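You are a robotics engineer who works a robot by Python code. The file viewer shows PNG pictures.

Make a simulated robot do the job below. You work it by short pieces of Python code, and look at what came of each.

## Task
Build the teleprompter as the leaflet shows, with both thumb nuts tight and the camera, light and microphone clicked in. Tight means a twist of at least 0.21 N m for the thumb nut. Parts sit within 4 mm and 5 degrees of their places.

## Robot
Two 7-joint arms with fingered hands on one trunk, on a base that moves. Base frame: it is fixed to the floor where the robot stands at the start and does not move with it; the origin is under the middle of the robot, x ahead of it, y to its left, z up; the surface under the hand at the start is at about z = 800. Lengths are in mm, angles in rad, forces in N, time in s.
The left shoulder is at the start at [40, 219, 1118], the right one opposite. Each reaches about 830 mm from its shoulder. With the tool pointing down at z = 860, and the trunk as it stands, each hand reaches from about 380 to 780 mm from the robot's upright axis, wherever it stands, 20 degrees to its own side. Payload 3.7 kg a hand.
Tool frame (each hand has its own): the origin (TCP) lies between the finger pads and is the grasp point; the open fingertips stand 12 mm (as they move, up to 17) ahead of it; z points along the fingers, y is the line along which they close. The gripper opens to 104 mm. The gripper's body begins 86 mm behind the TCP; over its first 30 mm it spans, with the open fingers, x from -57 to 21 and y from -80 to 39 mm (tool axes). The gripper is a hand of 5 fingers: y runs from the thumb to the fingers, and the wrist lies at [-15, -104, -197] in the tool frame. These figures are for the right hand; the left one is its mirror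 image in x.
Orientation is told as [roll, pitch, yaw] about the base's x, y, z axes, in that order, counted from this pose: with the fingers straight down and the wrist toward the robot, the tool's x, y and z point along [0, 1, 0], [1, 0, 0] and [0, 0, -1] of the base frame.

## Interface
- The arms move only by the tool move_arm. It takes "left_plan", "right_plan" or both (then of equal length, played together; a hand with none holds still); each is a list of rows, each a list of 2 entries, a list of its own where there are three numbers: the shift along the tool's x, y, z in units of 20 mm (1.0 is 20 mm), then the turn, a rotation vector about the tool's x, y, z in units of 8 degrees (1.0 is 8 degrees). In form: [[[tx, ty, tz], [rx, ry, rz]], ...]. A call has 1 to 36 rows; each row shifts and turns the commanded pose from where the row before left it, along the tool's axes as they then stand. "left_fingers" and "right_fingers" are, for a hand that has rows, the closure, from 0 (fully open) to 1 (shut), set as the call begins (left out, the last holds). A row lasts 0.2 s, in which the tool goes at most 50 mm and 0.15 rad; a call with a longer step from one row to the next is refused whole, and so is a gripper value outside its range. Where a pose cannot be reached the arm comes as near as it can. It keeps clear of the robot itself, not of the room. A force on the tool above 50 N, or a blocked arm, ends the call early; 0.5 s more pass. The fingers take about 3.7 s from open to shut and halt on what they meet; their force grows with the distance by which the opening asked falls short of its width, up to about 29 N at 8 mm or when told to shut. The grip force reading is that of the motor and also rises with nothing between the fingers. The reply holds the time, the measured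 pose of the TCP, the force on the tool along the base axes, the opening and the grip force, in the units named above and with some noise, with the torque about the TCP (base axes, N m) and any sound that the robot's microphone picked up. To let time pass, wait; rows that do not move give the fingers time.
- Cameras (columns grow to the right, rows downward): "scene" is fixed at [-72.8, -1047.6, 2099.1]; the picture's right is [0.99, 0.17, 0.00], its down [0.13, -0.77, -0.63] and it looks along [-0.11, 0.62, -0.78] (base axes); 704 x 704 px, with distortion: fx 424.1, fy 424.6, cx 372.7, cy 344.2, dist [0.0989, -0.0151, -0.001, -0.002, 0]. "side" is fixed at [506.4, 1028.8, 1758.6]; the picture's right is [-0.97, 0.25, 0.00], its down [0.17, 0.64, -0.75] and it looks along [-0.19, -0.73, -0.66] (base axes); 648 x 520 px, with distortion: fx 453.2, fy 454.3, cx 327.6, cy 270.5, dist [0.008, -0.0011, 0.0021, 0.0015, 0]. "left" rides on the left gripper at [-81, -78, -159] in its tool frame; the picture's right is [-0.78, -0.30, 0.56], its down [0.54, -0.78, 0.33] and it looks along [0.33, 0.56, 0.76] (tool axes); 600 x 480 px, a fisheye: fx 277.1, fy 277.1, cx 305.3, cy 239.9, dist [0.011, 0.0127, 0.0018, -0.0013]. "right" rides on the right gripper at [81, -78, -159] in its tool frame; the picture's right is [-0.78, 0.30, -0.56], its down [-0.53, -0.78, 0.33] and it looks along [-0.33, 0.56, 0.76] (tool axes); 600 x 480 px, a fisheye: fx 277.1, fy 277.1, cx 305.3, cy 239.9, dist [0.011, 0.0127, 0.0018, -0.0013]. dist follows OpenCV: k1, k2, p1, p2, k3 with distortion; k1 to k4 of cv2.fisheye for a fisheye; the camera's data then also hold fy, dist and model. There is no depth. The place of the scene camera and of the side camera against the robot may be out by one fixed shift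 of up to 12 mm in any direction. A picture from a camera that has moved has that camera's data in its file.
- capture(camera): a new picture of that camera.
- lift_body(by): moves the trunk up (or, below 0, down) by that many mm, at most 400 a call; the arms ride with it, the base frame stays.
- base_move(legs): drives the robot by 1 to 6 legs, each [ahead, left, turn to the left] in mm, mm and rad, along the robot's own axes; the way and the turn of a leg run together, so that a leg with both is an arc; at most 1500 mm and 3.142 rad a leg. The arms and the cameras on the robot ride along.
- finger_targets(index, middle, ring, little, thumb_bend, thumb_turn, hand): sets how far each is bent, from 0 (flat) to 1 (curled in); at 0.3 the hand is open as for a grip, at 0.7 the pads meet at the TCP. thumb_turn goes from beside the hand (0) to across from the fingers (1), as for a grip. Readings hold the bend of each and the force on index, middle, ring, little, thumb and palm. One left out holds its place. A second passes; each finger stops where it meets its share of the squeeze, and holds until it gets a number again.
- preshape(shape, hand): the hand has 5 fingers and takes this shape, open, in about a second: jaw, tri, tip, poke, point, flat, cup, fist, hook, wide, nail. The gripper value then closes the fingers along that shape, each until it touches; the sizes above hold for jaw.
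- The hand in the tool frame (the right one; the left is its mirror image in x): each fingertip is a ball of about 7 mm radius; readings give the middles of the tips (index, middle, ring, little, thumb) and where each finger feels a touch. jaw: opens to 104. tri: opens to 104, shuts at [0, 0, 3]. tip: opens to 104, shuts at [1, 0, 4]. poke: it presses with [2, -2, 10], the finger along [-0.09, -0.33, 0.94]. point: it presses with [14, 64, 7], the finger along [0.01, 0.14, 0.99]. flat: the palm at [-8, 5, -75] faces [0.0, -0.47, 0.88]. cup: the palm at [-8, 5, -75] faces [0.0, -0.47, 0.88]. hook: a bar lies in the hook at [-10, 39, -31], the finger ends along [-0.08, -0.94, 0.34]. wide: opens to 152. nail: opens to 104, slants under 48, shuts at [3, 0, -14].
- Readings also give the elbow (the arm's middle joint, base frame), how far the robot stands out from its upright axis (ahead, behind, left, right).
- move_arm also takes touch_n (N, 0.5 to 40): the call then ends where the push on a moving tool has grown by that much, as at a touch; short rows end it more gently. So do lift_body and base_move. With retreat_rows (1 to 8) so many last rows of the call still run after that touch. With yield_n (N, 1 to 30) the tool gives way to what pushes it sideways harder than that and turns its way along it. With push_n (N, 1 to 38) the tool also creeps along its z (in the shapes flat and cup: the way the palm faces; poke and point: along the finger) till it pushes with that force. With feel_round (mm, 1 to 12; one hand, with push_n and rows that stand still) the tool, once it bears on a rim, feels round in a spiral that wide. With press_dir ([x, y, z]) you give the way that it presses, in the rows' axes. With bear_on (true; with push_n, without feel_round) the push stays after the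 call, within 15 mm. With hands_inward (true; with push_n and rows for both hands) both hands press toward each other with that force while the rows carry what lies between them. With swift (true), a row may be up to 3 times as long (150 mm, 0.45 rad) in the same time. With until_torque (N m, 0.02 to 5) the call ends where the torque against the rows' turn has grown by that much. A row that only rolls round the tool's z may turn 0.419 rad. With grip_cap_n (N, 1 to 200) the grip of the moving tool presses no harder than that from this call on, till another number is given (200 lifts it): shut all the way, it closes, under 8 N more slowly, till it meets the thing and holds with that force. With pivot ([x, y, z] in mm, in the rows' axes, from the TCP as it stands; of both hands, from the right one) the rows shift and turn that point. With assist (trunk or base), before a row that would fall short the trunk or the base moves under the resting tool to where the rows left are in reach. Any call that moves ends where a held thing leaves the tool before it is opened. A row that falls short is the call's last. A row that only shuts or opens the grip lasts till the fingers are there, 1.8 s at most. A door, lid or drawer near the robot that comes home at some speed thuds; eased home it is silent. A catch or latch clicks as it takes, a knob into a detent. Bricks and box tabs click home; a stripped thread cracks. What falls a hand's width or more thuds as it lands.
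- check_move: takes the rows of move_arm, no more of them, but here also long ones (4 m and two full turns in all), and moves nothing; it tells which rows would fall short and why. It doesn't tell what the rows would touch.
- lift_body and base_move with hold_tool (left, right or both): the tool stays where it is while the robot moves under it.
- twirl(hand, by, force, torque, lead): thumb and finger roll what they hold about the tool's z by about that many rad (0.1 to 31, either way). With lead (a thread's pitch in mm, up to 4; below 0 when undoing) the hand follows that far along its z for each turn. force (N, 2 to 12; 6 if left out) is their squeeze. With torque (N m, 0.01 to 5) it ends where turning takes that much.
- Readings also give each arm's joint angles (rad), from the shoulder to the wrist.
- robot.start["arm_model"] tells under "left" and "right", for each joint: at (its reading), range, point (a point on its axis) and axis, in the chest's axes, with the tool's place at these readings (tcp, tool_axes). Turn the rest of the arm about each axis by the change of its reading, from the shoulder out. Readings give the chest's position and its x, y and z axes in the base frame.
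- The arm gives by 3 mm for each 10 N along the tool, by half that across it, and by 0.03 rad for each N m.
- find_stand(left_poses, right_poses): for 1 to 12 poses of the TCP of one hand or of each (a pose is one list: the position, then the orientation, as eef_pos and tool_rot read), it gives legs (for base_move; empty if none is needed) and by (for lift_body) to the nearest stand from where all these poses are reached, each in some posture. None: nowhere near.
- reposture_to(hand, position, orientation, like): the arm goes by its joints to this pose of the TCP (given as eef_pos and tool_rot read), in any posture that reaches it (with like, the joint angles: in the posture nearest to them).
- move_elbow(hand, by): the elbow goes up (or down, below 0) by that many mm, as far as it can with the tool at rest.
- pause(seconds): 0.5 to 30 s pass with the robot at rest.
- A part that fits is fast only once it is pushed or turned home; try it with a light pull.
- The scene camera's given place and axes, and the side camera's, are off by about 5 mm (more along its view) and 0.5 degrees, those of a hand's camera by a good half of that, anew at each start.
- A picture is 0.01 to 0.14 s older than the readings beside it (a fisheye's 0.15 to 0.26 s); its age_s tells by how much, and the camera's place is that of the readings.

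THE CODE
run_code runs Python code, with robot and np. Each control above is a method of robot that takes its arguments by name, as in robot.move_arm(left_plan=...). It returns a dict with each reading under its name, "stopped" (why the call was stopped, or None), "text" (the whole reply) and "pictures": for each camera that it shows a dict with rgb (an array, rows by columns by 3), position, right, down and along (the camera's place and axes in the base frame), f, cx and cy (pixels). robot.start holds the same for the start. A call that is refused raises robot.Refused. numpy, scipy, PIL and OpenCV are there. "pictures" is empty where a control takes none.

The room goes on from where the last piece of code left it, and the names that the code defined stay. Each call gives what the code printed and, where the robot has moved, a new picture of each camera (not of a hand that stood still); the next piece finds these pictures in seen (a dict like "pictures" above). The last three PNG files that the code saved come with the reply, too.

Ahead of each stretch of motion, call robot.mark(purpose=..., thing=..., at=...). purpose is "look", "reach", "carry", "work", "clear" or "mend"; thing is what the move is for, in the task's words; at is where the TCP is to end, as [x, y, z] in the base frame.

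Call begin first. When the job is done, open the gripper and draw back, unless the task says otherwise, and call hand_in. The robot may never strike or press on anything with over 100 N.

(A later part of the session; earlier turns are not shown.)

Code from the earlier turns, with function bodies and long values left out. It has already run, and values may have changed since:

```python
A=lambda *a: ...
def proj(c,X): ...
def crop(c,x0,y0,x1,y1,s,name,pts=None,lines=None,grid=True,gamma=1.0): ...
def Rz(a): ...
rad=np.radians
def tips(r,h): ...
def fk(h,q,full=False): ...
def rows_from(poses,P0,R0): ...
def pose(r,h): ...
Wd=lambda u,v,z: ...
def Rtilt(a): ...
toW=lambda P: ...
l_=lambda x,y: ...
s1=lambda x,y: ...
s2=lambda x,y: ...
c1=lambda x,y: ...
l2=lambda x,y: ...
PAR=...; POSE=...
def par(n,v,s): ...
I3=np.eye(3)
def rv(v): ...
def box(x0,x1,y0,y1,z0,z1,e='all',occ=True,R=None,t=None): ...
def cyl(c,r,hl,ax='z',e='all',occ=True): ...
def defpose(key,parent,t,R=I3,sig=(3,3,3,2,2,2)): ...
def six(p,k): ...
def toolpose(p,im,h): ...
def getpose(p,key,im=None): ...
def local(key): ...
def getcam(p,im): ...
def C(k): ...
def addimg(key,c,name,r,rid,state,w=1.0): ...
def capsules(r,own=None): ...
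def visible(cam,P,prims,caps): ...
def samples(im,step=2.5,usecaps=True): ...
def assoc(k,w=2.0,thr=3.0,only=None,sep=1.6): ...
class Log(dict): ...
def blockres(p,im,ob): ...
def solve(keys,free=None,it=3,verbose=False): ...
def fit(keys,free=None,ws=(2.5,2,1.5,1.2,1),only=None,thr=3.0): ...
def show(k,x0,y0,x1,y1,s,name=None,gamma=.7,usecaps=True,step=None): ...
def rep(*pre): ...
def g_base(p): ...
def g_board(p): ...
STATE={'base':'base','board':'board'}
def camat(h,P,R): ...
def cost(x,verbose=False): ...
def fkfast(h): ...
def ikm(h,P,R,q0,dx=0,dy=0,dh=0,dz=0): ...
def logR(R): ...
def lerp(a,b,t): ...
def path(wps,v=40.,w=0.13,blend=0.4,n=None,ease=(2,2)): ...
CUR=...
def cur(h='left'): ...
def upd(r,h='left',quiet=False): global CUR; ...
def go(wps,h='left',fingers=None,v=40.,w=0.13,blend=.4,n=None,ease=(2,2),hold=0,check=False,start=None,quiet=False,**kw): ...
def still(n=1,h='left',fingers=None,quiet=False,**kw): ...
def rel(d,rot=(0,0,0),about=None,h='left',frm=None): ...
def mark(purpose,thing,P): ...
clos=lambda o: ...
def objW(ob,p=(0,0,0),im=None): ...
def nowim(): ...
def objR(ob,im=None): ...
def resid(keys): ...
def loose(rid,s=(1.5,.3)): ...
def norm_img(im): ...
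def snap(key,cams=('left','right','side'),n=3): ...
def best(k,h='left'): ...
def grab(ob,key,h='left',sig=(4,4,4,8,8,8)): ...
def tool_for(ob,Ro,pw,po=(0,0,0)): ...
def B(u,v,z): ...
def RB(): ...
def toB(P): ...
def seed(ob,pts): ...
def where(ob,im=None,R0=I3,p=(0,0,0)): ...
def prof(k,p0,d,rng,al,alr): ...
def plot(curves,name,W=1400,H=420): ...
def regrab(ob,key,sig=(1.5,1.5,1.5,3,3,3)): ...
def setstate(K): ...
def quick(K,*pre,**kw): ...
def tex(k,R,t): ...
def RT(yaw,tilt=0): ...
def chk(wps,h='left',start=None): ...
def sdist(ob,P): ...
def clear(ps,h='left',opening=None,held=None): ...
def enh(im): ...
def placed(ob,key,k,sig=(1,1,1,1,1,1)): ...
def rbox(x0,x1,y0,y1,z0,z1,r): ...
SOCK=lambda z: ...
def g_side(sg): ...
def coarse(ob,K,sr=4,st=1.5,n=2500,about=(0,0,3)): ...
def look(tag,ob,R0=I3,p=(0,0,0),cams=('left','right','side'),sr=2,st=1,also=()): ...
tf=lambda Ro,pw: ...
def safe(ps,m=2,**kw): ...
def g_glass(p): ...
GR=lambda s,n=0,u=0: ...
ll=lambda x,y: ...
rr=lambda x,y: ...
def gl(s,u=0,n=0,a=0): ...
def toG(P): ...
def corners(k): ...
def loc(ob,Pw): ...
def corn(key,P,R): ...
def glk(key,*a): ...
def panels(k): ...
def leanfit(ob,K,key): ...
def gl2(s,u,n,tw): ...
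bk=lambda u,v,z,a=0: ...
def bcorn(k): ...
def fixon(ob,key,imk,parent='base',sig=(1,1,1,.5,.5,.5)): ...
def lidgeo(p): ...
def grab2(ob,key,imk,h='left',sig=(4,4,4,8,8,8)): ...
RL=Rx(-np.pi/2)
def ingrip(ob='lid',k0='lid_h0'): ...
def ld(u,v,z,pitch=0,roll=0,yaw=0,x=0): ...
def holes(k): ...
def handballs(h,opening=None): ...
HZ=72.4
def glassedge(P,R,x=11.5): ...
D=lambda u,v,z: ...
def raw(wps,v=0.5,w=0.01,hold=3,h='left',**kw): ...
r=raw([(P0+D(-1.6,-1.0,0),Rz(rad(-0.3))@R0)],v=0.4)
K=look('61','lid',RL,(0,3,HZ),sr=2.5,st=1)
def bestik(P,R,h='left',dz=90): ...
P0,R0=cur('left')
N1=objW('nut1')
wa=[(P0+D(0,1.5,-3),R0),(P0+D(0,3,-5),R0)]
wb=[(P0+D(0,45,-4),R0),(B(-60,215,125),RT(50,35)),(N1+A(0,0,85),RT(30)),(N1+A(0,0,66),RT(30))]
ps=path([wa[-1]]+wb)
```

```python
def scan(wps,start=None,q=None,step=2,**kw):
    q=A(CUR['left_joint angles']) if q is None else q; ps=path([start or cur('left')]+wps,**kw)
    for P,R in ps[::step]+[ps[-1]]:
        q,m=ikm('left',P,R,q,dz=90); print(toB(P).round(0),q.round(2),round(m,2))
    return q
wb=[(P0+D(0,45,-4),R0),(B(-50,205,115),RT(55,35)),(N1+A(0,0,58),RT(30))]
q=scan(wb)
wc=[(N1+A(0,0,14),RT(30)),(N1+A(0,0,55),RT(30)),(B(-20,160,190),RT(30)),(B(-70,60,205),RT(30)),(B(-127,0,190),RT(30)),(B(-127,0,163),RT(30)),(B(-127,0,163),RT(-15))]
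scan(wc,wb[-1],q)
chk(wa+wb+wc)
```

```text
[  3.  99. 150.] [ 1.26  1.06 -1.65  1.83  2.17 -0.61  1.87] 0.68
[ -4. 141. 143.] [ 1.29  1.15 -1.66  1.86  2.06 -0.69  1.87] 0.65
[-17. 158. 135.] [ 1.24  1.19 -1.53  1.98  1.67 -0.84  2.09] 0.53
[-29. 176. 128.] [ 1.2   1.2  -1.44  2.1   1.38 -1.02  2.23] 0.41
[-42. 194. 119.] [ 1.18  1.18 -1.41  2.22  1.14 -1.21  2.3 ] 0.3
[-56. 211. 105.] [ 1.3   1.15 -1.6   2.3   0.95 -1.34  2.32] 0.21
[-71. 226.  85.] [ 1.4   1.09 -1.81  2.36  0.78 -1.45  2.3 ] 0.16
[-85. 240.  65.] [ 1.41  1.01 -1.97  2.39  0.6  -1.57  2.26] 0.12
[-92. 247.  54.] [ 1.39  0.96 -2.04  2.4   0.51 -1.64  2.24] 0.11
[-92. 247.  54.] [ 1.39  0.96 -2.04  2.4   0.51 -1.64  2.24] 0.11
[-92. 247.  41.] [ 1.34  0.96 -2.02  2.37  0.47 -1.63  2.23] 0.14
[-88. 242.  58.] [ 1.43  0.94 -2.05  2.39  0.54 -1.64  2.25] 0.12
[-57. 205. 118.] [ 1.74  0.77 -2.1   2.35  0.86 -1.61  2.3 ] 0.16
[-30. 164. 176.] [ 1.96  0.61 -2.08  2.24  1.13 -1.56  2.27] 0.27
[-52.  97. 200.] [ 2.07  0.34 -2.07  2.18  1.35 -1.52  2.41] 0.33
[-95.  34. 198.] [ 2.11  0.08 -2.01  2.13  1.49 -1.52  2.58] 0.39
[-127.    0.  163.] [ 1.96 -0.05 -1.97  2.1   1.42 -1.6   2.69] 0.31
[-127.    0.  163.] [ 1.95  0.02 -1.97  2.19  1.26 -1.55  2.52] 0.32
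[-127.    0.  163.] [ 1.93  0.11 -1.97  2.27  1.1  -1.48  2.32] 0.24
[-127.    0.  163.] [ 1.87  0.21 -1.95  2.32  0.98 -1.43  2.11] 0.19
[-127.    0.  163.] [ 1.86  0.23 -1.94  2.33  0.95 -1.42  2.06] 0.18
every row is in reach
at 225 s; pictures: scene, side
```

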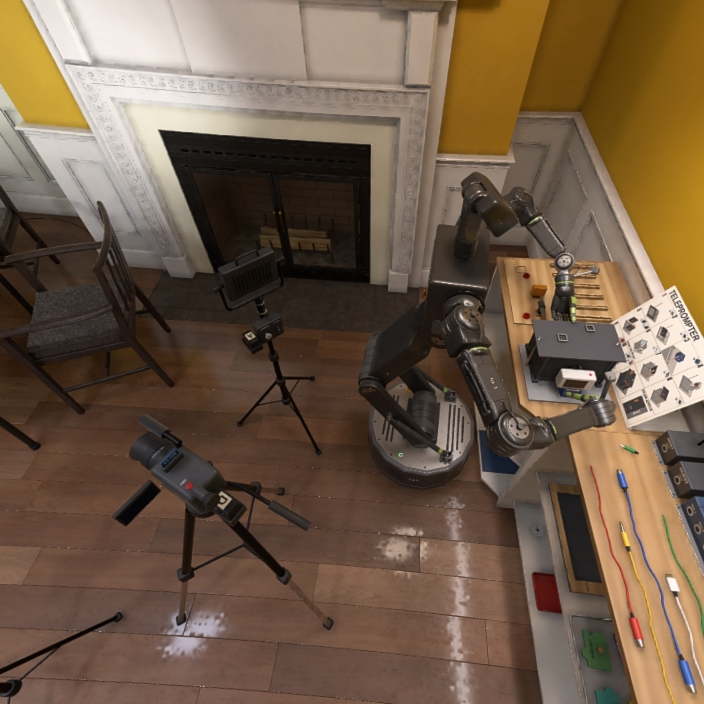

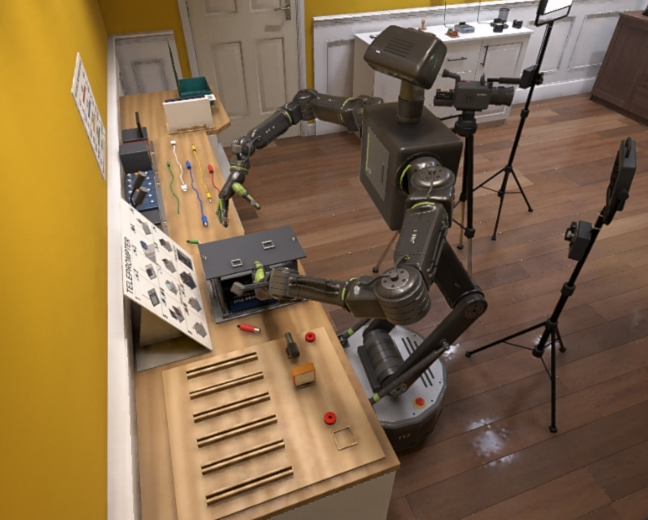

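```python
wa=[(P0+D(0,1.5,-3),R0),(P0+D(0,3,-5),R0)]
wout=(P0+D(0,50,-4),R0)
ps1=path([(P0,R0)]+wa,v=1.5,ease=(1,0))+path([wa[-1],wout],v=18,ease=(2,1)); print(len(ps1),[toB(p[0]).round(1) for p in ps1])
wb=[(B(-55,210,112),RT(60,32)),(N1+A(0,0,62),RT(42)),(N1+A(0,0,40),RT(42))]
ps=path([wout]+wb); safe(ps[:6],opening=104,m=5); safe(ps[5:],opening=60,m=3)
assert chk(wa+[wout]+wb)
mark('clear','lid',wout[0])
r=robot.move_arm(left_plan=rows_from(ps1,P0,R0),left_fingers=clos(26)); upd(r,'left')
mark('reach','thumb nut',N1+A(0,0,14))
r=robot.preshape(shape='tip',hand='left'); upd(r,'left'); print(CUR['left_fingertips'])
r=go(wb,fingers=clos(40),hold=2); print(CUR['left_fingertips'])
K=snap('62'); leanfit('red',K,'red9'); leanfit('green',K,'green9'); quick(K,'lid11','red9','green9',ws=(2.5,2,1.5,1,1)); where('lid','62left',RL,(0,3,HZ)); panels('62left')
show('62left',0,0,600,480,2,'a.png',gamma=0.6); show('62right',0,70,300,400,3,'b.png',gamma=0.55)
```

```text
10 [array([  2.9,  86.5, 150.6]), array([  2.9,  87.1, 149.5]), array([  2.9,  87.7, 148.3]), array([  2.9,  88.4, 147.3]), array([  2.9,  89.2, 146.2]), array([  2.9,  93.7, 146.3]), array([  2.9, 102.6, 146.5]), array([  2.9, 116.1, 146.8]), array([  2.9, 129.5, 147.1]), array([  2.9, 136.2, 147.2])]
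hand clearance: lid 54.1@5, mic 32.7@5 of 6
hand clearance: board 28.5@10, red 40.4@10, glass 53.7@10, lid 36.6@10, nut1 24.1@10, li 58.7@10, mic 9.2@10 of 11
every row is in reach
left t 227.9 W [  3.3 133.8 958.8] rot [-1.497, 1.436, 0.167] F [ 0.  -0.9 -0.3] T [0.01 0.03 0.  ] open 25.7 grip 0.0 ff [0.1, 0.0, 0.0, 0.0, 0.0, 0.1] 
   q [1.304, 1.143, -1.714, 1.815, 2.3, -0.646, 1.705] chest [1.7, 0.4, 1207.8] stop None
    ["left joints allow a turn about the tool's z of: [4.189, -1.92]"]
left t 228.8 W [  3.2 134.  958.3] rot [-1.496, 1.436, 0.169] F [ 0.3 -0.   0. ] T [-0.01  0.04  0.  ] open 92.2 grip 0.0 ff [0.1, 0.0, 0.0, 0.1, 0.0, 0.0] 
   q [1.302, 1.143, -1.714, 1.813, 2.3, -0.646, 1.703] chest [1.7, 0.4, 1207.8] stop None
    []
[[0.0, 58.4, 1.8], [9.1, -3.3, -44.5], [25.5, -8.0, -52.5], [36.2, -8.7, -56.8], [-0.7, -59.2, 2.4]]
left t 232.9 W [-90.4 245.9 848.2] rot [0.003, -0.001, 0.83] F [ 0.5 -0.2 -0.5] T [0.   0.04 0.01] open 38.7 grip 0.0 ff [0.0, 0.2, 0.0, 0.0, 0.0, 0.0] 
   q [1.466, 0.827, -2.162, 2.321, 0.637, -1.677, 2.522] chest [3.1, -0.6, 1208.4] stop None
    ['left_mean force: [-0.05, -0.25, -0.07]', 'right_mean force: [0.21, -0.18, -0.12]', "left joints allow a turn about the tool's z of: [1.571, -0.698]"]
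[[-0.4, 26.2, 4.2], [8.5, -5.0, -46.5], [24.4, -6.8, -55.0], [36.9, -8.8, -60.9], [0.2, -28.3, 3.0]]
red [np.float64(0.7), np.float64(0.57), np.float64(0.49), np.float64(0.46), np.float64(0.43), np.float64(0.44), np.float64(0.46), np.float64(0.49)] 0.0
green [np.float64(1.18), np.float64(1.19), np.float64(1.13), np.float64(1.08), np.float64(1.1), np.float64(1.14), np.float64(1.11), np.float64(1.1)] 0.5
fit (2157, 0.16320351093422025, 0.03631438320917874)
62left base 185 0.34, board 326 0.23, red 33 0.27, li 27 0.11, mic 120 0.25
62right base 190 0.13, board 50 0.21, back 18 0.35, green 181 0.08, red 92 0.12, lid 482 0.16, ris 129 0.24, li 12 0.21, kam 143 0.13
62side base 126 0.34, board 228 0.15, green 8 0.11, red 8 0.19, lid 153 0.10, nut1 13 0.30, nut2 32 0.13, li 31 0.14, mic 20 0.33
lid11.x 0.62(0.16), lid11.y -0.08(0.18), lid11.z -0.03(0.16), lid11.rx 0.13(0.07), lid11.ry 0.08(0.06), lid11.rz 0.04(0.09)
red9.x 0.11(0.20), red9.y -0.40(0.36), red9.z -0.05(0.29), red9.rx 0.05(0.18), red9.ry 0.25(0.15), red9.rz -0.08(0.10)
green9.x 0.01(0.25), green9.y -0.15(0.38), green9.z -0.03(0.29), green9.rx 0.01(0.18), green9.ry -0.22(0.21), green9.rz 0.01(0.14)
n62l.x 0.74(0.05), n62l.y 0.65(0.06), n62l.z -0.06(0.10), n62l.rx -0.02(0.03), n62l.ry -0.06(0.03), n62l.rz -0.07(0.02)
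n62r.x -0.39(0.09), n62r.y -0.54(0.09), n62r.z -1.14(0.15), n62r.rx 0.04(0.03), n62r.ry -0.04(0.03), n62r.rz -0.01(0.02)
lid at B [  0.57  -0.08 144.3 ] rot [0.13 0.08 0.04]
green [array([109.1,  89.1,   0. ]), array([109. , -72.4,  -0.2]), array([109.2,  88.9, 144.3]), array([109.1, -72.6, 144.1])]
red [array([-109.1,   89.6,    0.3]), array([-108.9,  -72. ,   -0.3]), array([-108.1,   89. ,  144.5]), array([-107.9,  -72.5,  143.9])]
at 233 s; pictures: scene, left, side, a.png, b.png
```

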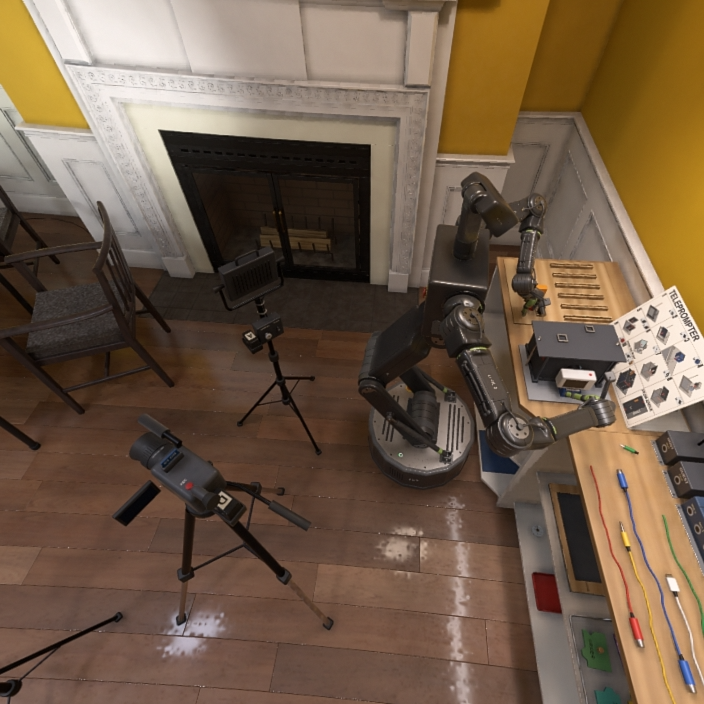

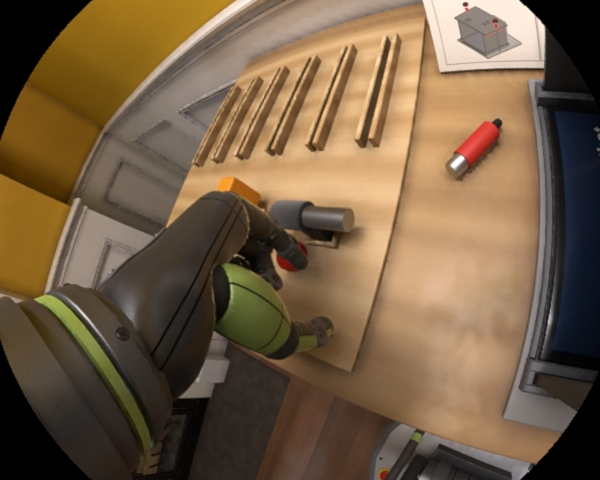

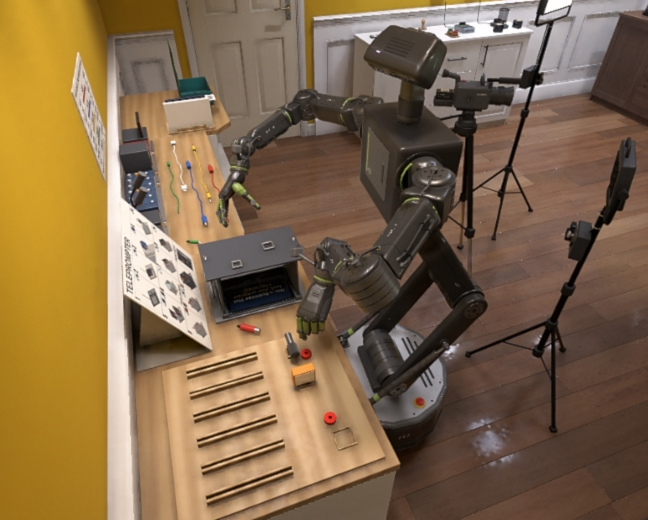

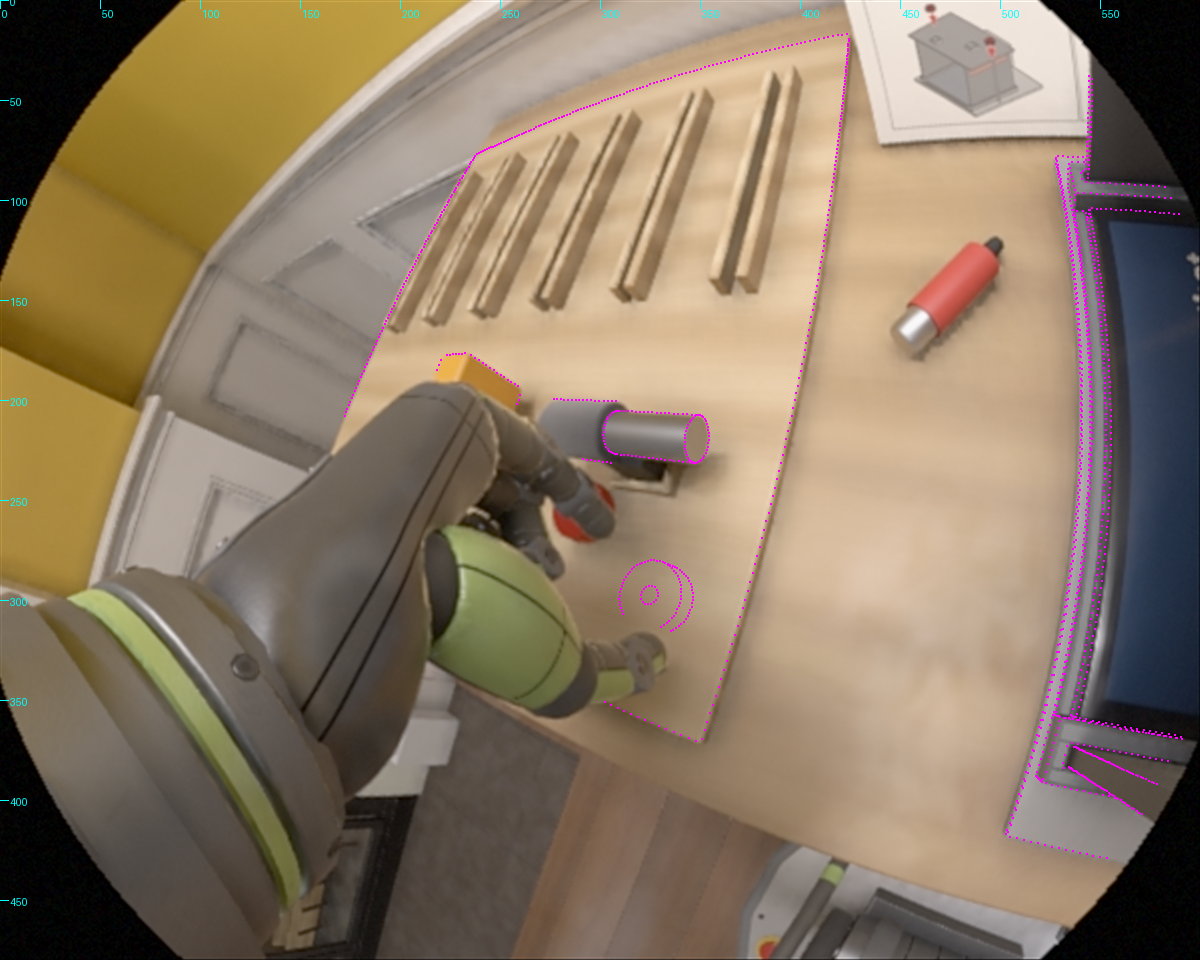

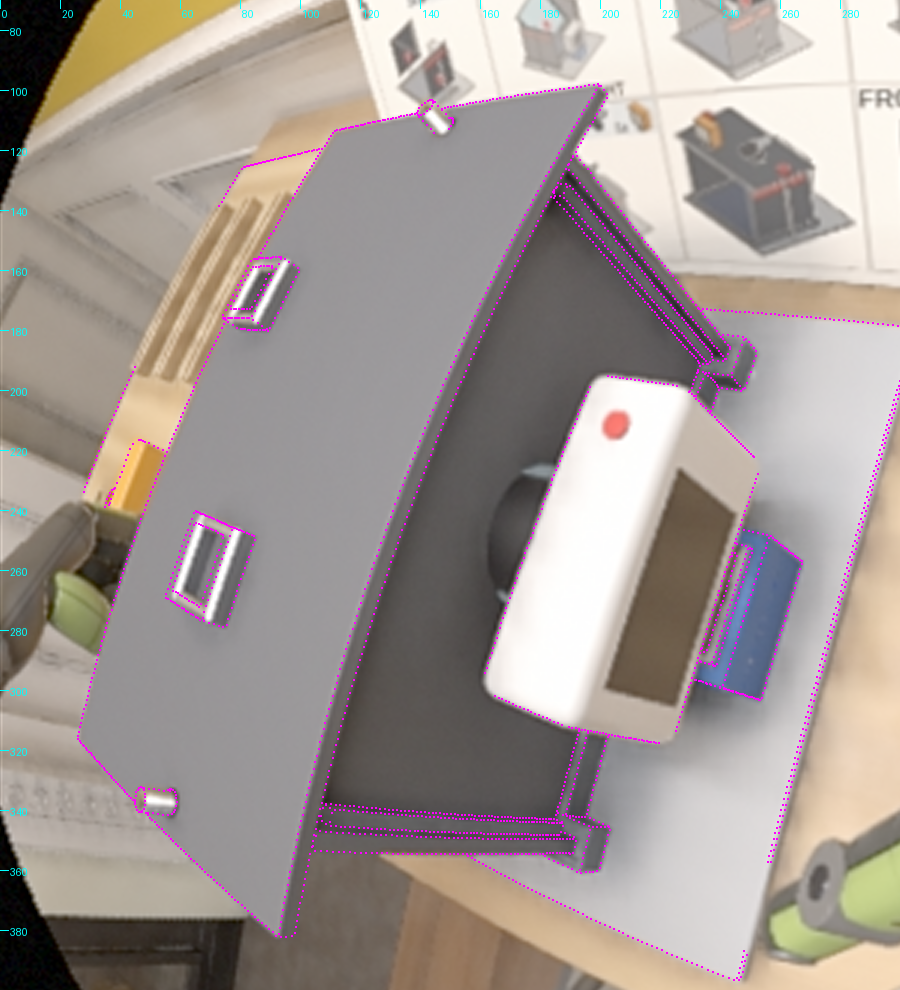

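```python
print(r['text'][:1500])
K=snap('63',('left','right','side','scene'),n=5)
def onz(k,uv,zB):
    from scipy.optimize import least_squares as ls
    s=ls(lambda x:proj(C(k),A([B(x[0],x[1],zB)]))[0]-A(uv),[-60.,280.]); return s.x
print(onz('63side',(306.5,352.5),11))
crop(C('63side'),270,315,340,400,10,'a.png'); crop(C('63left'),250,190,370,300,8,'b.png',gamma=0.7); crop(C('63scene'),505,265,570,330,12,'c.png')
```

```text
t: 232.9
left_eef_pos: [348.2, 243.6, 848.2]
left_tool_rot: [0.003, -0.001, 0.83]
left_contact_force: [0.5, -0.2, -0.5]
left_mean force: [-0.05, -0.25, -0.07]
left_ft_torque: [0.0, 0.04, 0.01]
left_opening: 38.7
left_grip_force: 0.0
left_shape: tip
left_bend: [0.54, 0.93, 0.95, 0.96, 0.56, 1.0]
left_finger forces: [0.0, 0.2, 0.0, 0.0, 0.0, 0.0]
left_fingertips: [[-0.4, 26.2, 4.2], [8.5, -5.0, -46.5], [24.4, -6.8, -55.0], [36.9, -8.8, -60.9], [0.2, -28.3, 3.0]]
left_joint angles: [1.466, 0.827, -2.162, 2.321, 0.637, -1.677, 2.522]
left_elbow: [264.2, 440.2, 1175.6]
right_eef_pos: [469.4, -206.0, 936.7]
right_tool_rot: [0.763, 0.323, 0.097]
right_contact_force: [0.6, -0.4, -0.3]
right_mean force: [0.21, -0.18, -0.12]
right_ft_torque: [-0.02, -0.02, 0.02]
right_opening: 103.6
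right_grip_force: 0.1
right_shape: jaw
right_bend: [0.3, 0.3, 0.3, 0.3, 0.3, 0.97]
right_finger forces: [0.0, 0.0, 0.0, 0.0, 0.0, 0.1]
right_fingertips: [[6.8, 57.6, 3.2], [-10.7, 58.1, 4.2], [-28.2, 59.3, 0.0], [-43.7, 56.8, -19.6], [0.1, -59.5, 2.6]]
right_joint angles: [1.176, 1.159, -1.433, 1.744, -1.306, 0.744, -2.515]
right_elbow: [175.2, -499.8, 1158.2]
left joints allow a turn about the tool's z of: [1.571, -0.698]
trunk travel left (down, up): [-446.0, 25.0]
robot x, y, heading: [0.2, 1.5, 0.003]
stands out: [552.0, 310.0, 515.0, 570.0]
chest position: [3.1, -0.6, 1208.4]
chest axes: [[1.0, 0.0, -0.002], [0.0, 1.0, 0.0005], [0.002, -0.0005, 1.0]]
[-66.106 298.697]
at 233 s; pictures: a.png, b.png, c.png
```

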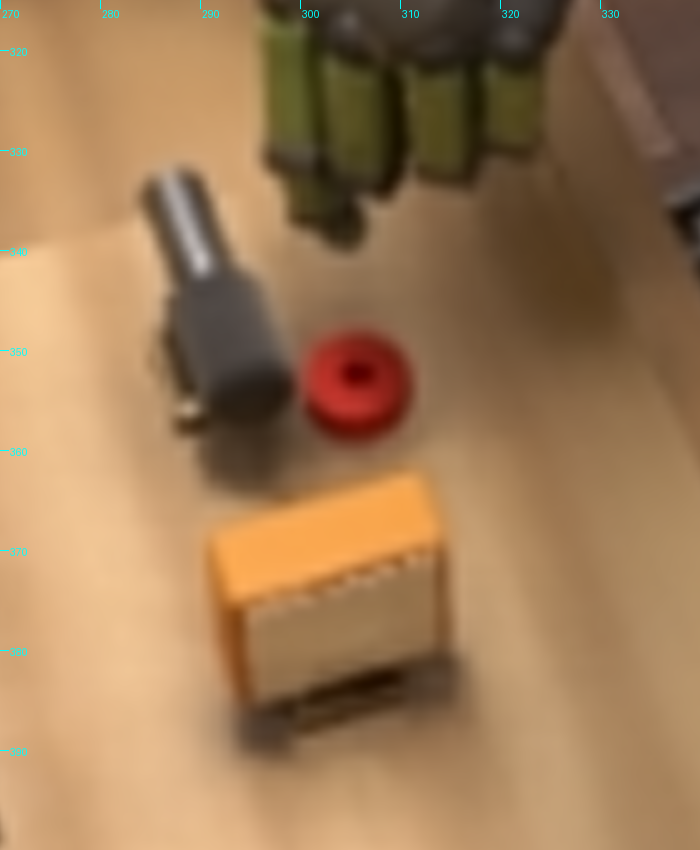

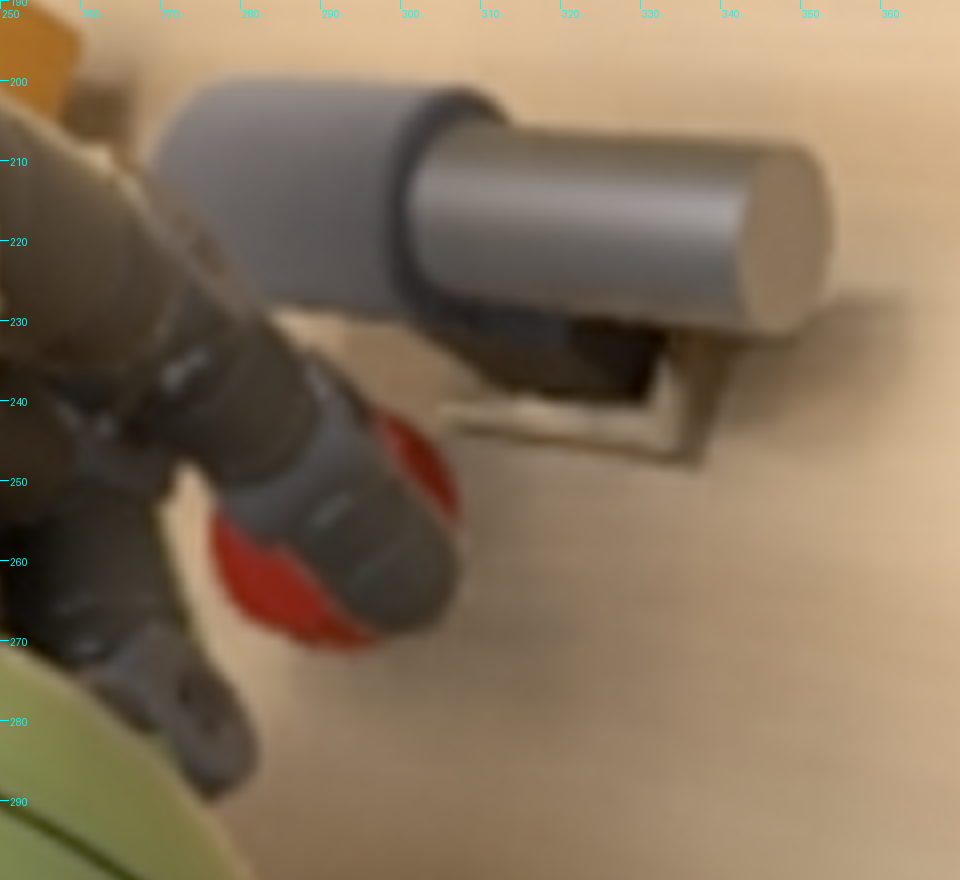

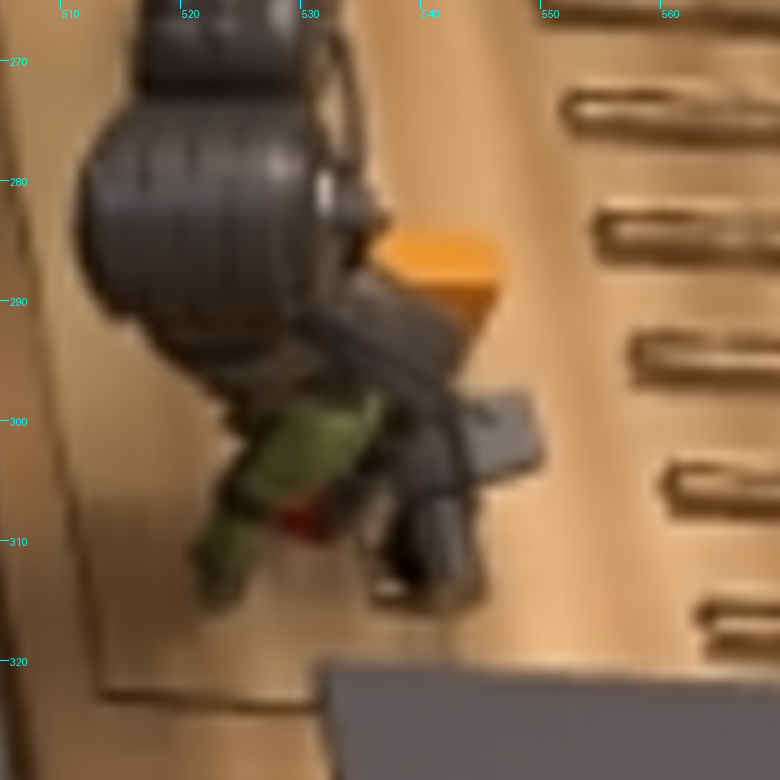

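```python
Rp,tp=getpose(PAR,POSE['nut10'][0],nowim()); print(POSE['nut10'][0])
defpose('nut11',POSE['nut10'][0],Rp.T@(B(-64,298,-3.89)-tp),I3,(3,3,.1,.05,.05,.05)); STATE['nut1']='nut11'; setstate(K); setstate(['62left','62right','62side'])
quick(K[:3],'nut11',ws=(2.5,2,1.5,1,1)); where('nut1')
N1=objW('nut1')
for yaw in(60,70,75,80,90,-90,-100,-110):
    q,m=bestik(N1+A(0,0,14),RT(yaw)); print(yaw,q.round(2),round(m,2),end=' '); clear([(N1+A(0,0,40),RT(yaw)),(N1+A(0,0,14),RT(yaw))])
show('63side',270,315,340,400,10,'a.png'); show('63left',250,190,370,300,8,'b.png',gamma=0.7,usecaps=False)
```

```text
board
fit (2033, 0.168918504396665, 0.03929759253116857)
63left base 187 0.35, board 328 0.21, red 34 0.27, nut1 9 0.13, li 27 0.11, mic 121 0.27
63right base 189 0.14, board 51 0.20, back 18 0.34, green 182 0.07, red 92 0.12, lid 482 0.16, ris 128 0.25, li 12 0.24, kam 143 0.14
63side base 131 0.35, board 229 0.15, green 8 0.09, red 8 0.20, lid 159 0.10, nut1 30 0.13, nut2 32 0.11, li 31 0.13, mic 18 0.29
nut11.x -0.20(0.18), nut11.y -0.56(0.39), nut11.z -0.02(0.10), nut11.rx -0.00(0.05), nut11.ry -0.00(0.05), nut11.rz -0.00(0.05)
n63l.x 0.74(0.04), n63l.y 0.66(0.06), n63l.z -0.04(0.10), n63l.rx -0.02(0.03), n63l.ry -0.05(0.03), n63l.rz -0.06(0.02)
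n63r.x -0.38(0.09), n63r.y -0.53(0.08), n63r.z -1.16(0.11), n63r.rx 0.04(0.02), n63r.ry -0.04(0.02), n63r.rz -0.00(0.02)
nut1 at B [-64.2  297.44  -3.91] rot [-0.   -0.    0.02]
60 [ 1.34  0.91 -2.01  2.12  0.71 -1.67  2.57] 0.34 hand clearance: board 2.3@1, nut1 4.8@1, li 29.3@1, mic 1.2@1 of 2
70 [ 1.33  0.87 -1.99  2.07  0.83 -1.72  2.69] 0.29 hand clearance: board 2.3@1, nut1 4.8@1, li 26.0@1, mic 5.3@1 of 2
75 [ 1.31  0.85 -1.95  2.04  0.88 -1.75  2.75] 0.26 hand clearance: board 2.3@1, nut1 4.8@1, li 24.7@1, mic 7.4@1 of 2
80 [ 1.29  0.84 -1.91  2.01  0.92 -1.78  2.8 ] 0.21 hand clearance: board 2.3@1, nut1 4.8@1, li 23.7@1, mic 9.5@1 of 2
90 [ 1.23  0.83 -1.8   1.94  1.   -1.85  2.89] 0.11 hand clearance: board 2.3@1, nut1 4.8@1, li 22.2@1, mic 12.1@1 of 2
-90 [ 1.04  1.26 -1.55  1.73  2.03 -0.85 -1.36] 0.78 hand clearance: board 2.3@1, nut1 4.8@1, li 10.8@1, mic 11.9@1 of 2
-100 [ 1.06  1.21 -1.55  1.67  2.06 -0.98 -1.51] 0.8 hand clearance: board 2.3@1, nut1 4.8@1, li 10.0@1, mic 10.9@1 of 2
-110 [ 1.03  1.16 -1.48  1.61  2.04 -1.12 -1.64] 0.82 hand clearance: board 2.3@1, nut1 4.8@1, li 11.6@1, mic 6.7@1 of 2
at 233 s; pictures: a.png, b.png
```

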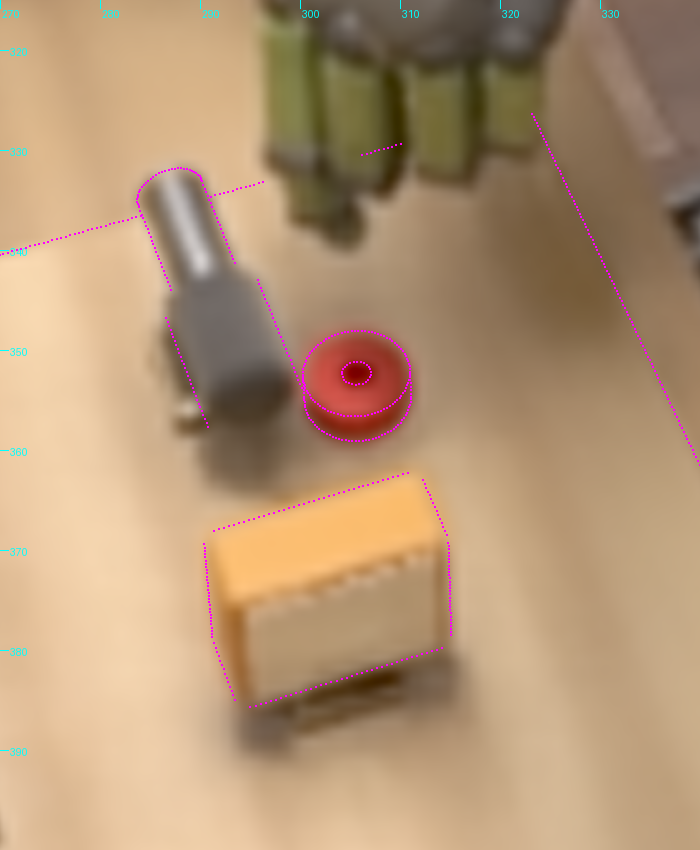

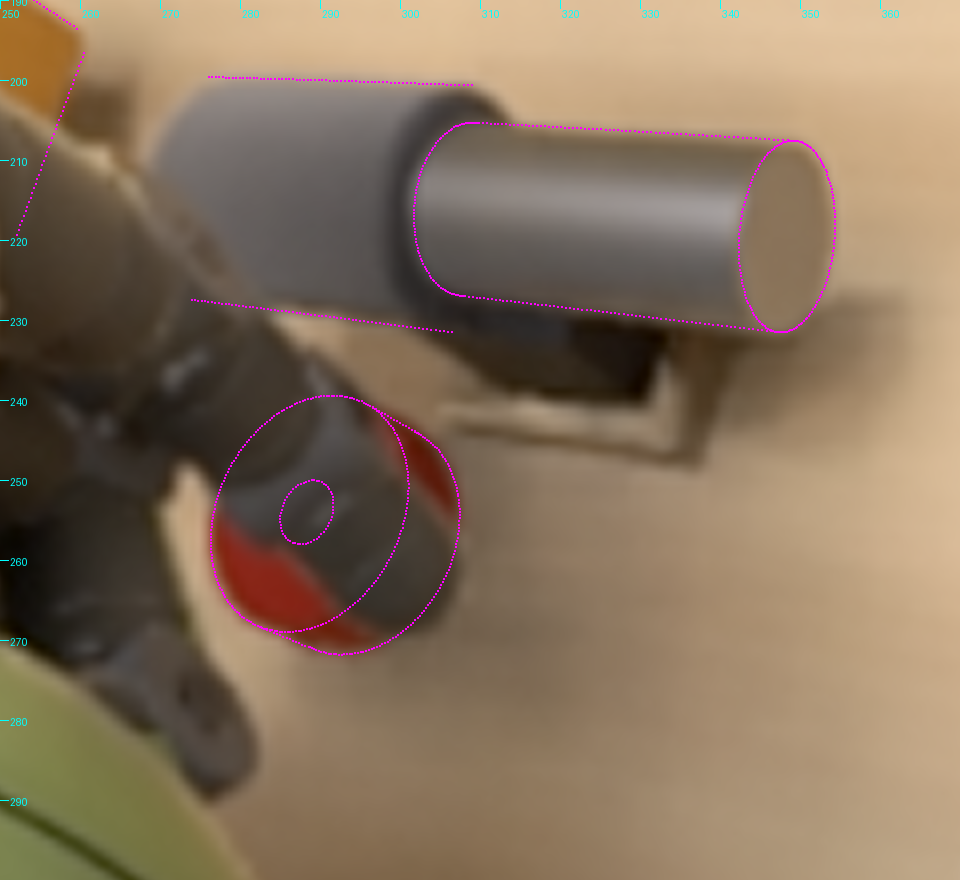

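```python
Rn=RT(78); Pn=N1+Rn[:,1]*0.5
wps=[(B(-78,275,37),RT(70)),(Pn+A(0,0,32),Rn)]
ps=path([cur('left')]+wps,v=20); safe(ps,m=4); assert chk(wps+[(Pn+A(0,0,14),Rn)])
mark('reach','thumb nut',Pn+A(0,0,14))
r=go(wps,v=20,hold=2,start=best('63left'))
K=snap('64'); quick(K,'nut11',ws=(2.5,2,1.5,1,1)); where('nut1'); print(toB(best('64left')[0]))
show('64left',230,190,410,360,5,'b.png',gamma=0.7,usecaps=False)
```

```text
hand clearance: board 20.3@7, red 43.2@0, glass 54.9@0, lid 37.6@0, nut1 8.8@6, li 24.8@7, mic 8.0@6 of 8
every row is in reach
left t 235.0 W [-62.9 296.6 838.9] rot [0.002, -0.001, 1.46] F [0.7 0.6 0.3] T [ 0.01  0.01 -0.01] open 38.7 grip 0.0 ff [0.0, 0.1, 0.1, 0.1, 0.0, 0.1] 
   q [1.391, 0.855, -1.983, 2.061, 0.962, -1.766, 2.8] chest [2.5, -1.5, 1208.2] stop None
    ['left_mean force: [-0.14, 0.42, 0.3]', 'right_mean force: [-0.23, -0.02, -0.38]', "left joints allow a turn about the tool's z of: [1.92, -0.349]"]
fit (1971, 0.1742371676821927, 0.006461722418584544)
64left board 344 0.26, nut1 55 0.16, nut2 58 0.22, li 62 0.18, mic 146 0.25
64right base 189 0.14, board 55 0.21, back 18 0.35, green 184 0.09, red 94 0.12, lid 479 0.16, ris 127 0.21, li 11 0.23, kam 143 0.14
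64side base 106 0.38, board 223 0.12, green 8 0.10, glass 6 0.87, lid 138 0.10, nut1 6 0.43, nut2 32 0.12, li 32 0.20, mic 18 0.16
nut11.x 0.26(0.18), nut11.y -0.49(0.15), nut11.z -0.00(0.10), nut11.rx 0.00(0.05), nut11.ry 0.00(0.05), nut11.rz 0.00(0.05)
n64l.x -0.80(0.06), n64l.y -0.36(0.09), n64l.z 0.76(0.13), n64l.rx -0.05(0.03), n64l.ry 0.01(0.04), n64l.rz -0.15(0.03)
n64r.x -0.35(0.08), n64r.y -0.32(0.08), n64r.z -1.07(0.11), n64r.rx 0.03(0.02), n64r.ry -0.07(0.02), n64r.rz -0.00(0.02)
nut1 at B [-63.74 297.51  -3.89] rot [0.   0.   0.02]
[-64.991 297.137  28.405]
at 235 s; pictures: scene, left, side, b.png
```

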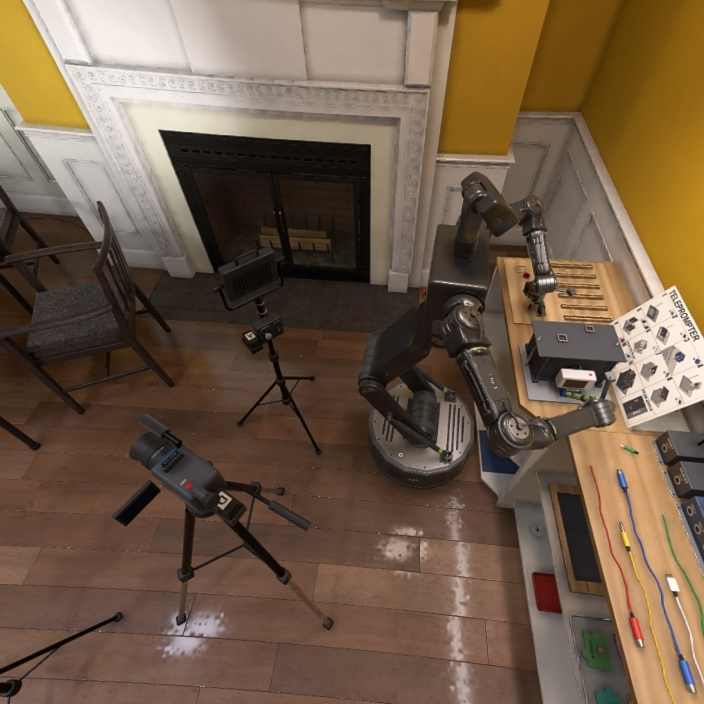

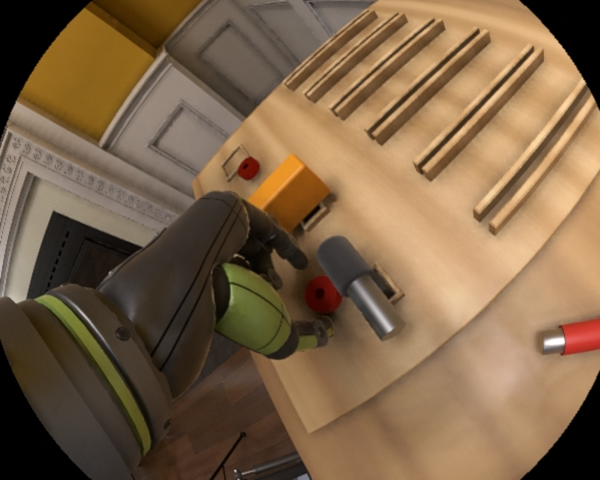

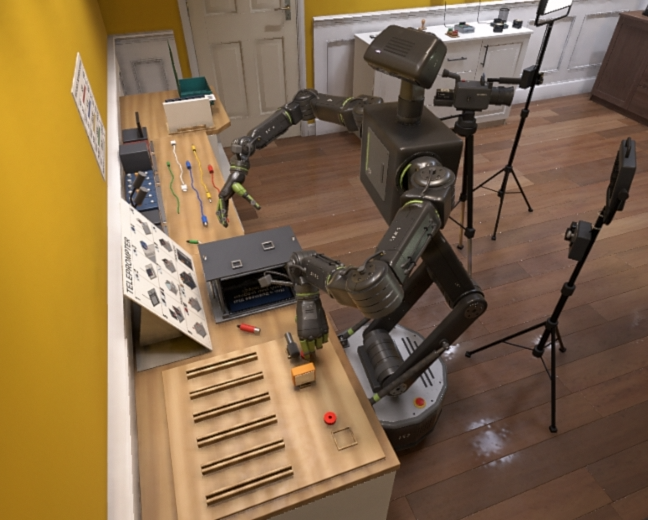

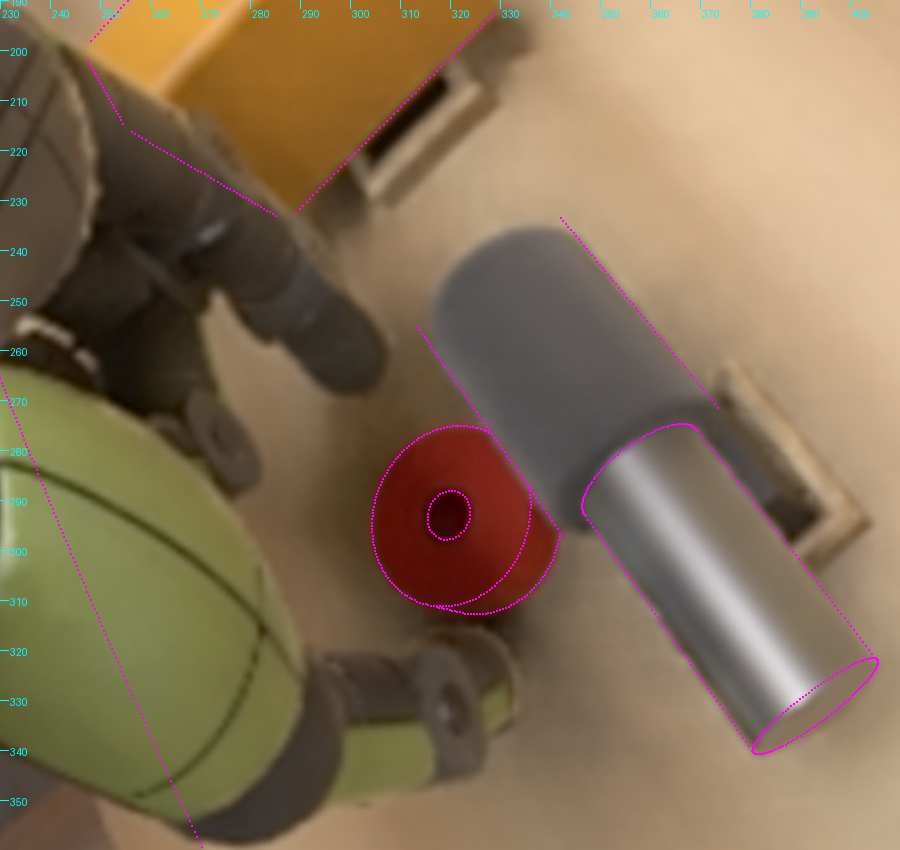

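```python
N1=objW('nut1'); Pn=N1+Rn[:,1]*0.5+A(0,0,13.8)
r=go([(Pn,Rn)],v=8,ease=(1,2),start=best('64left'))
r=still(1,fingers=1.0,grip_cap_n=8); print(CUR['left_fingertips'])
K=snap('65'); regrab('nut1','nut12',(1,1,.5,2,2,.05)); setstate(K); quick(K,'nut12',ws=(2.5,2,1.5,1,1)); where('nut1')
Pb,Rb_=best('65left'); print('nut in tool',Rb_.T@(objW('nut1',(0,0,10))-Pb))
show('65left',230,190,410,360,5,'b.png',gamma=0.7,usecaps=False)
```

```text
left t 236.2 W [-62.6 296.7 819.8] rot [0.004, 0.001, 1.458] F [0.  0.4 0.2] T [ 0.01 -0.02 -0.03] open 38.7 grip 0.0 ff [0.1, 0.0, 0.0, 0.1, 0.0, 0.1] 
   q [1.351, 0.836, -1.993, 2.019, 0.929, -1.735, 2.803] chest [2.5, -1.5, 1208.2] stop None
    ["left joints allow a turn about the tool's z of: [1.92, -0.349]"]
left t 237.7 W [-62.8 297.2 819.8] rot [0.004, 0.001, 1.458] F [ 0.3 -0.7 -0.3] T [-0.03  0.02  0.  ] open 21.6 grip 7.6 ff [7.5, 0.0, 0.0, 0.0, 7.5, 0.0] 
   q [1.351, 0.838, -1.993, 2.021, 0.927, -1.735, 2.803] chest [2.5, -1.5, 1208.2] stop None
    ['left_mean force: [0.17, -0.06, -0.06]', 'left_touch: [[-1.4, 14.6, 3.6], -, -, -, [0.1, -13.3, 2.5]]', 'right_mean force: [0.02, -0.21, 0.0]', "left joints allow a turn about the tool's z of: [1.92, -0.349]"]
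[[-1.0, 18.3, 4.8], [9.4, -4.9, -52.8], [24.6, -7.2, -59.9], [36.1, -8.2, -66.4], [-0.3, -19.2, 3.7]]
fit (1910, 0.17256723793699705, 0.022645700752420624)
65left board 326 0.42, nut1 18 0.23, nut2 66 0.16, li 51 0.20, mic 170 0.17
65right base 188 0.15, board 41 0.21, back 18 0.36, green 183 0.10, red 95 0.13, lid 473 0.16, ris 127 0.18, li 10 0.29, kam 144 0.13
65side base 106 0.36, board 222 0.13, green 8 0.08, glass 6 0.93, lid 146 0.10, nut2 32 0.13, li 32 0.22, mic 17 0.16
nut12.x 0.05(0.43), nut12.y 0.51(0.48), nut12.z 0.10(0.48), nut12.rx -0.59(1.62), nut12.ry -0.06(1.45), nut12.rz 0.00(0.05)
n65l.x 0.33(0.06), n65l.y -0.50(0.08), n65l.z 0.21(0.12), n65l.rx 0.01(0.03), n65l.ry -0.01(0.04), n65l.rz -0.01(0.03)
n65r.x -0.28(0.08), n65r.y -0.43(0.08), n65r.z -1.08(0.11), n65r.rx 0.03(0.02), n65r.ry -0.06(0.02), n65r.rz -0.00(0.02)
nut1 at B [-63.69 298.03  -3.79] rot [-0.59 -0.05  0.02]
nut in tool [-0.009  0.105  3.476]
at 238 s; pictures: scene, left, side, b.png
```

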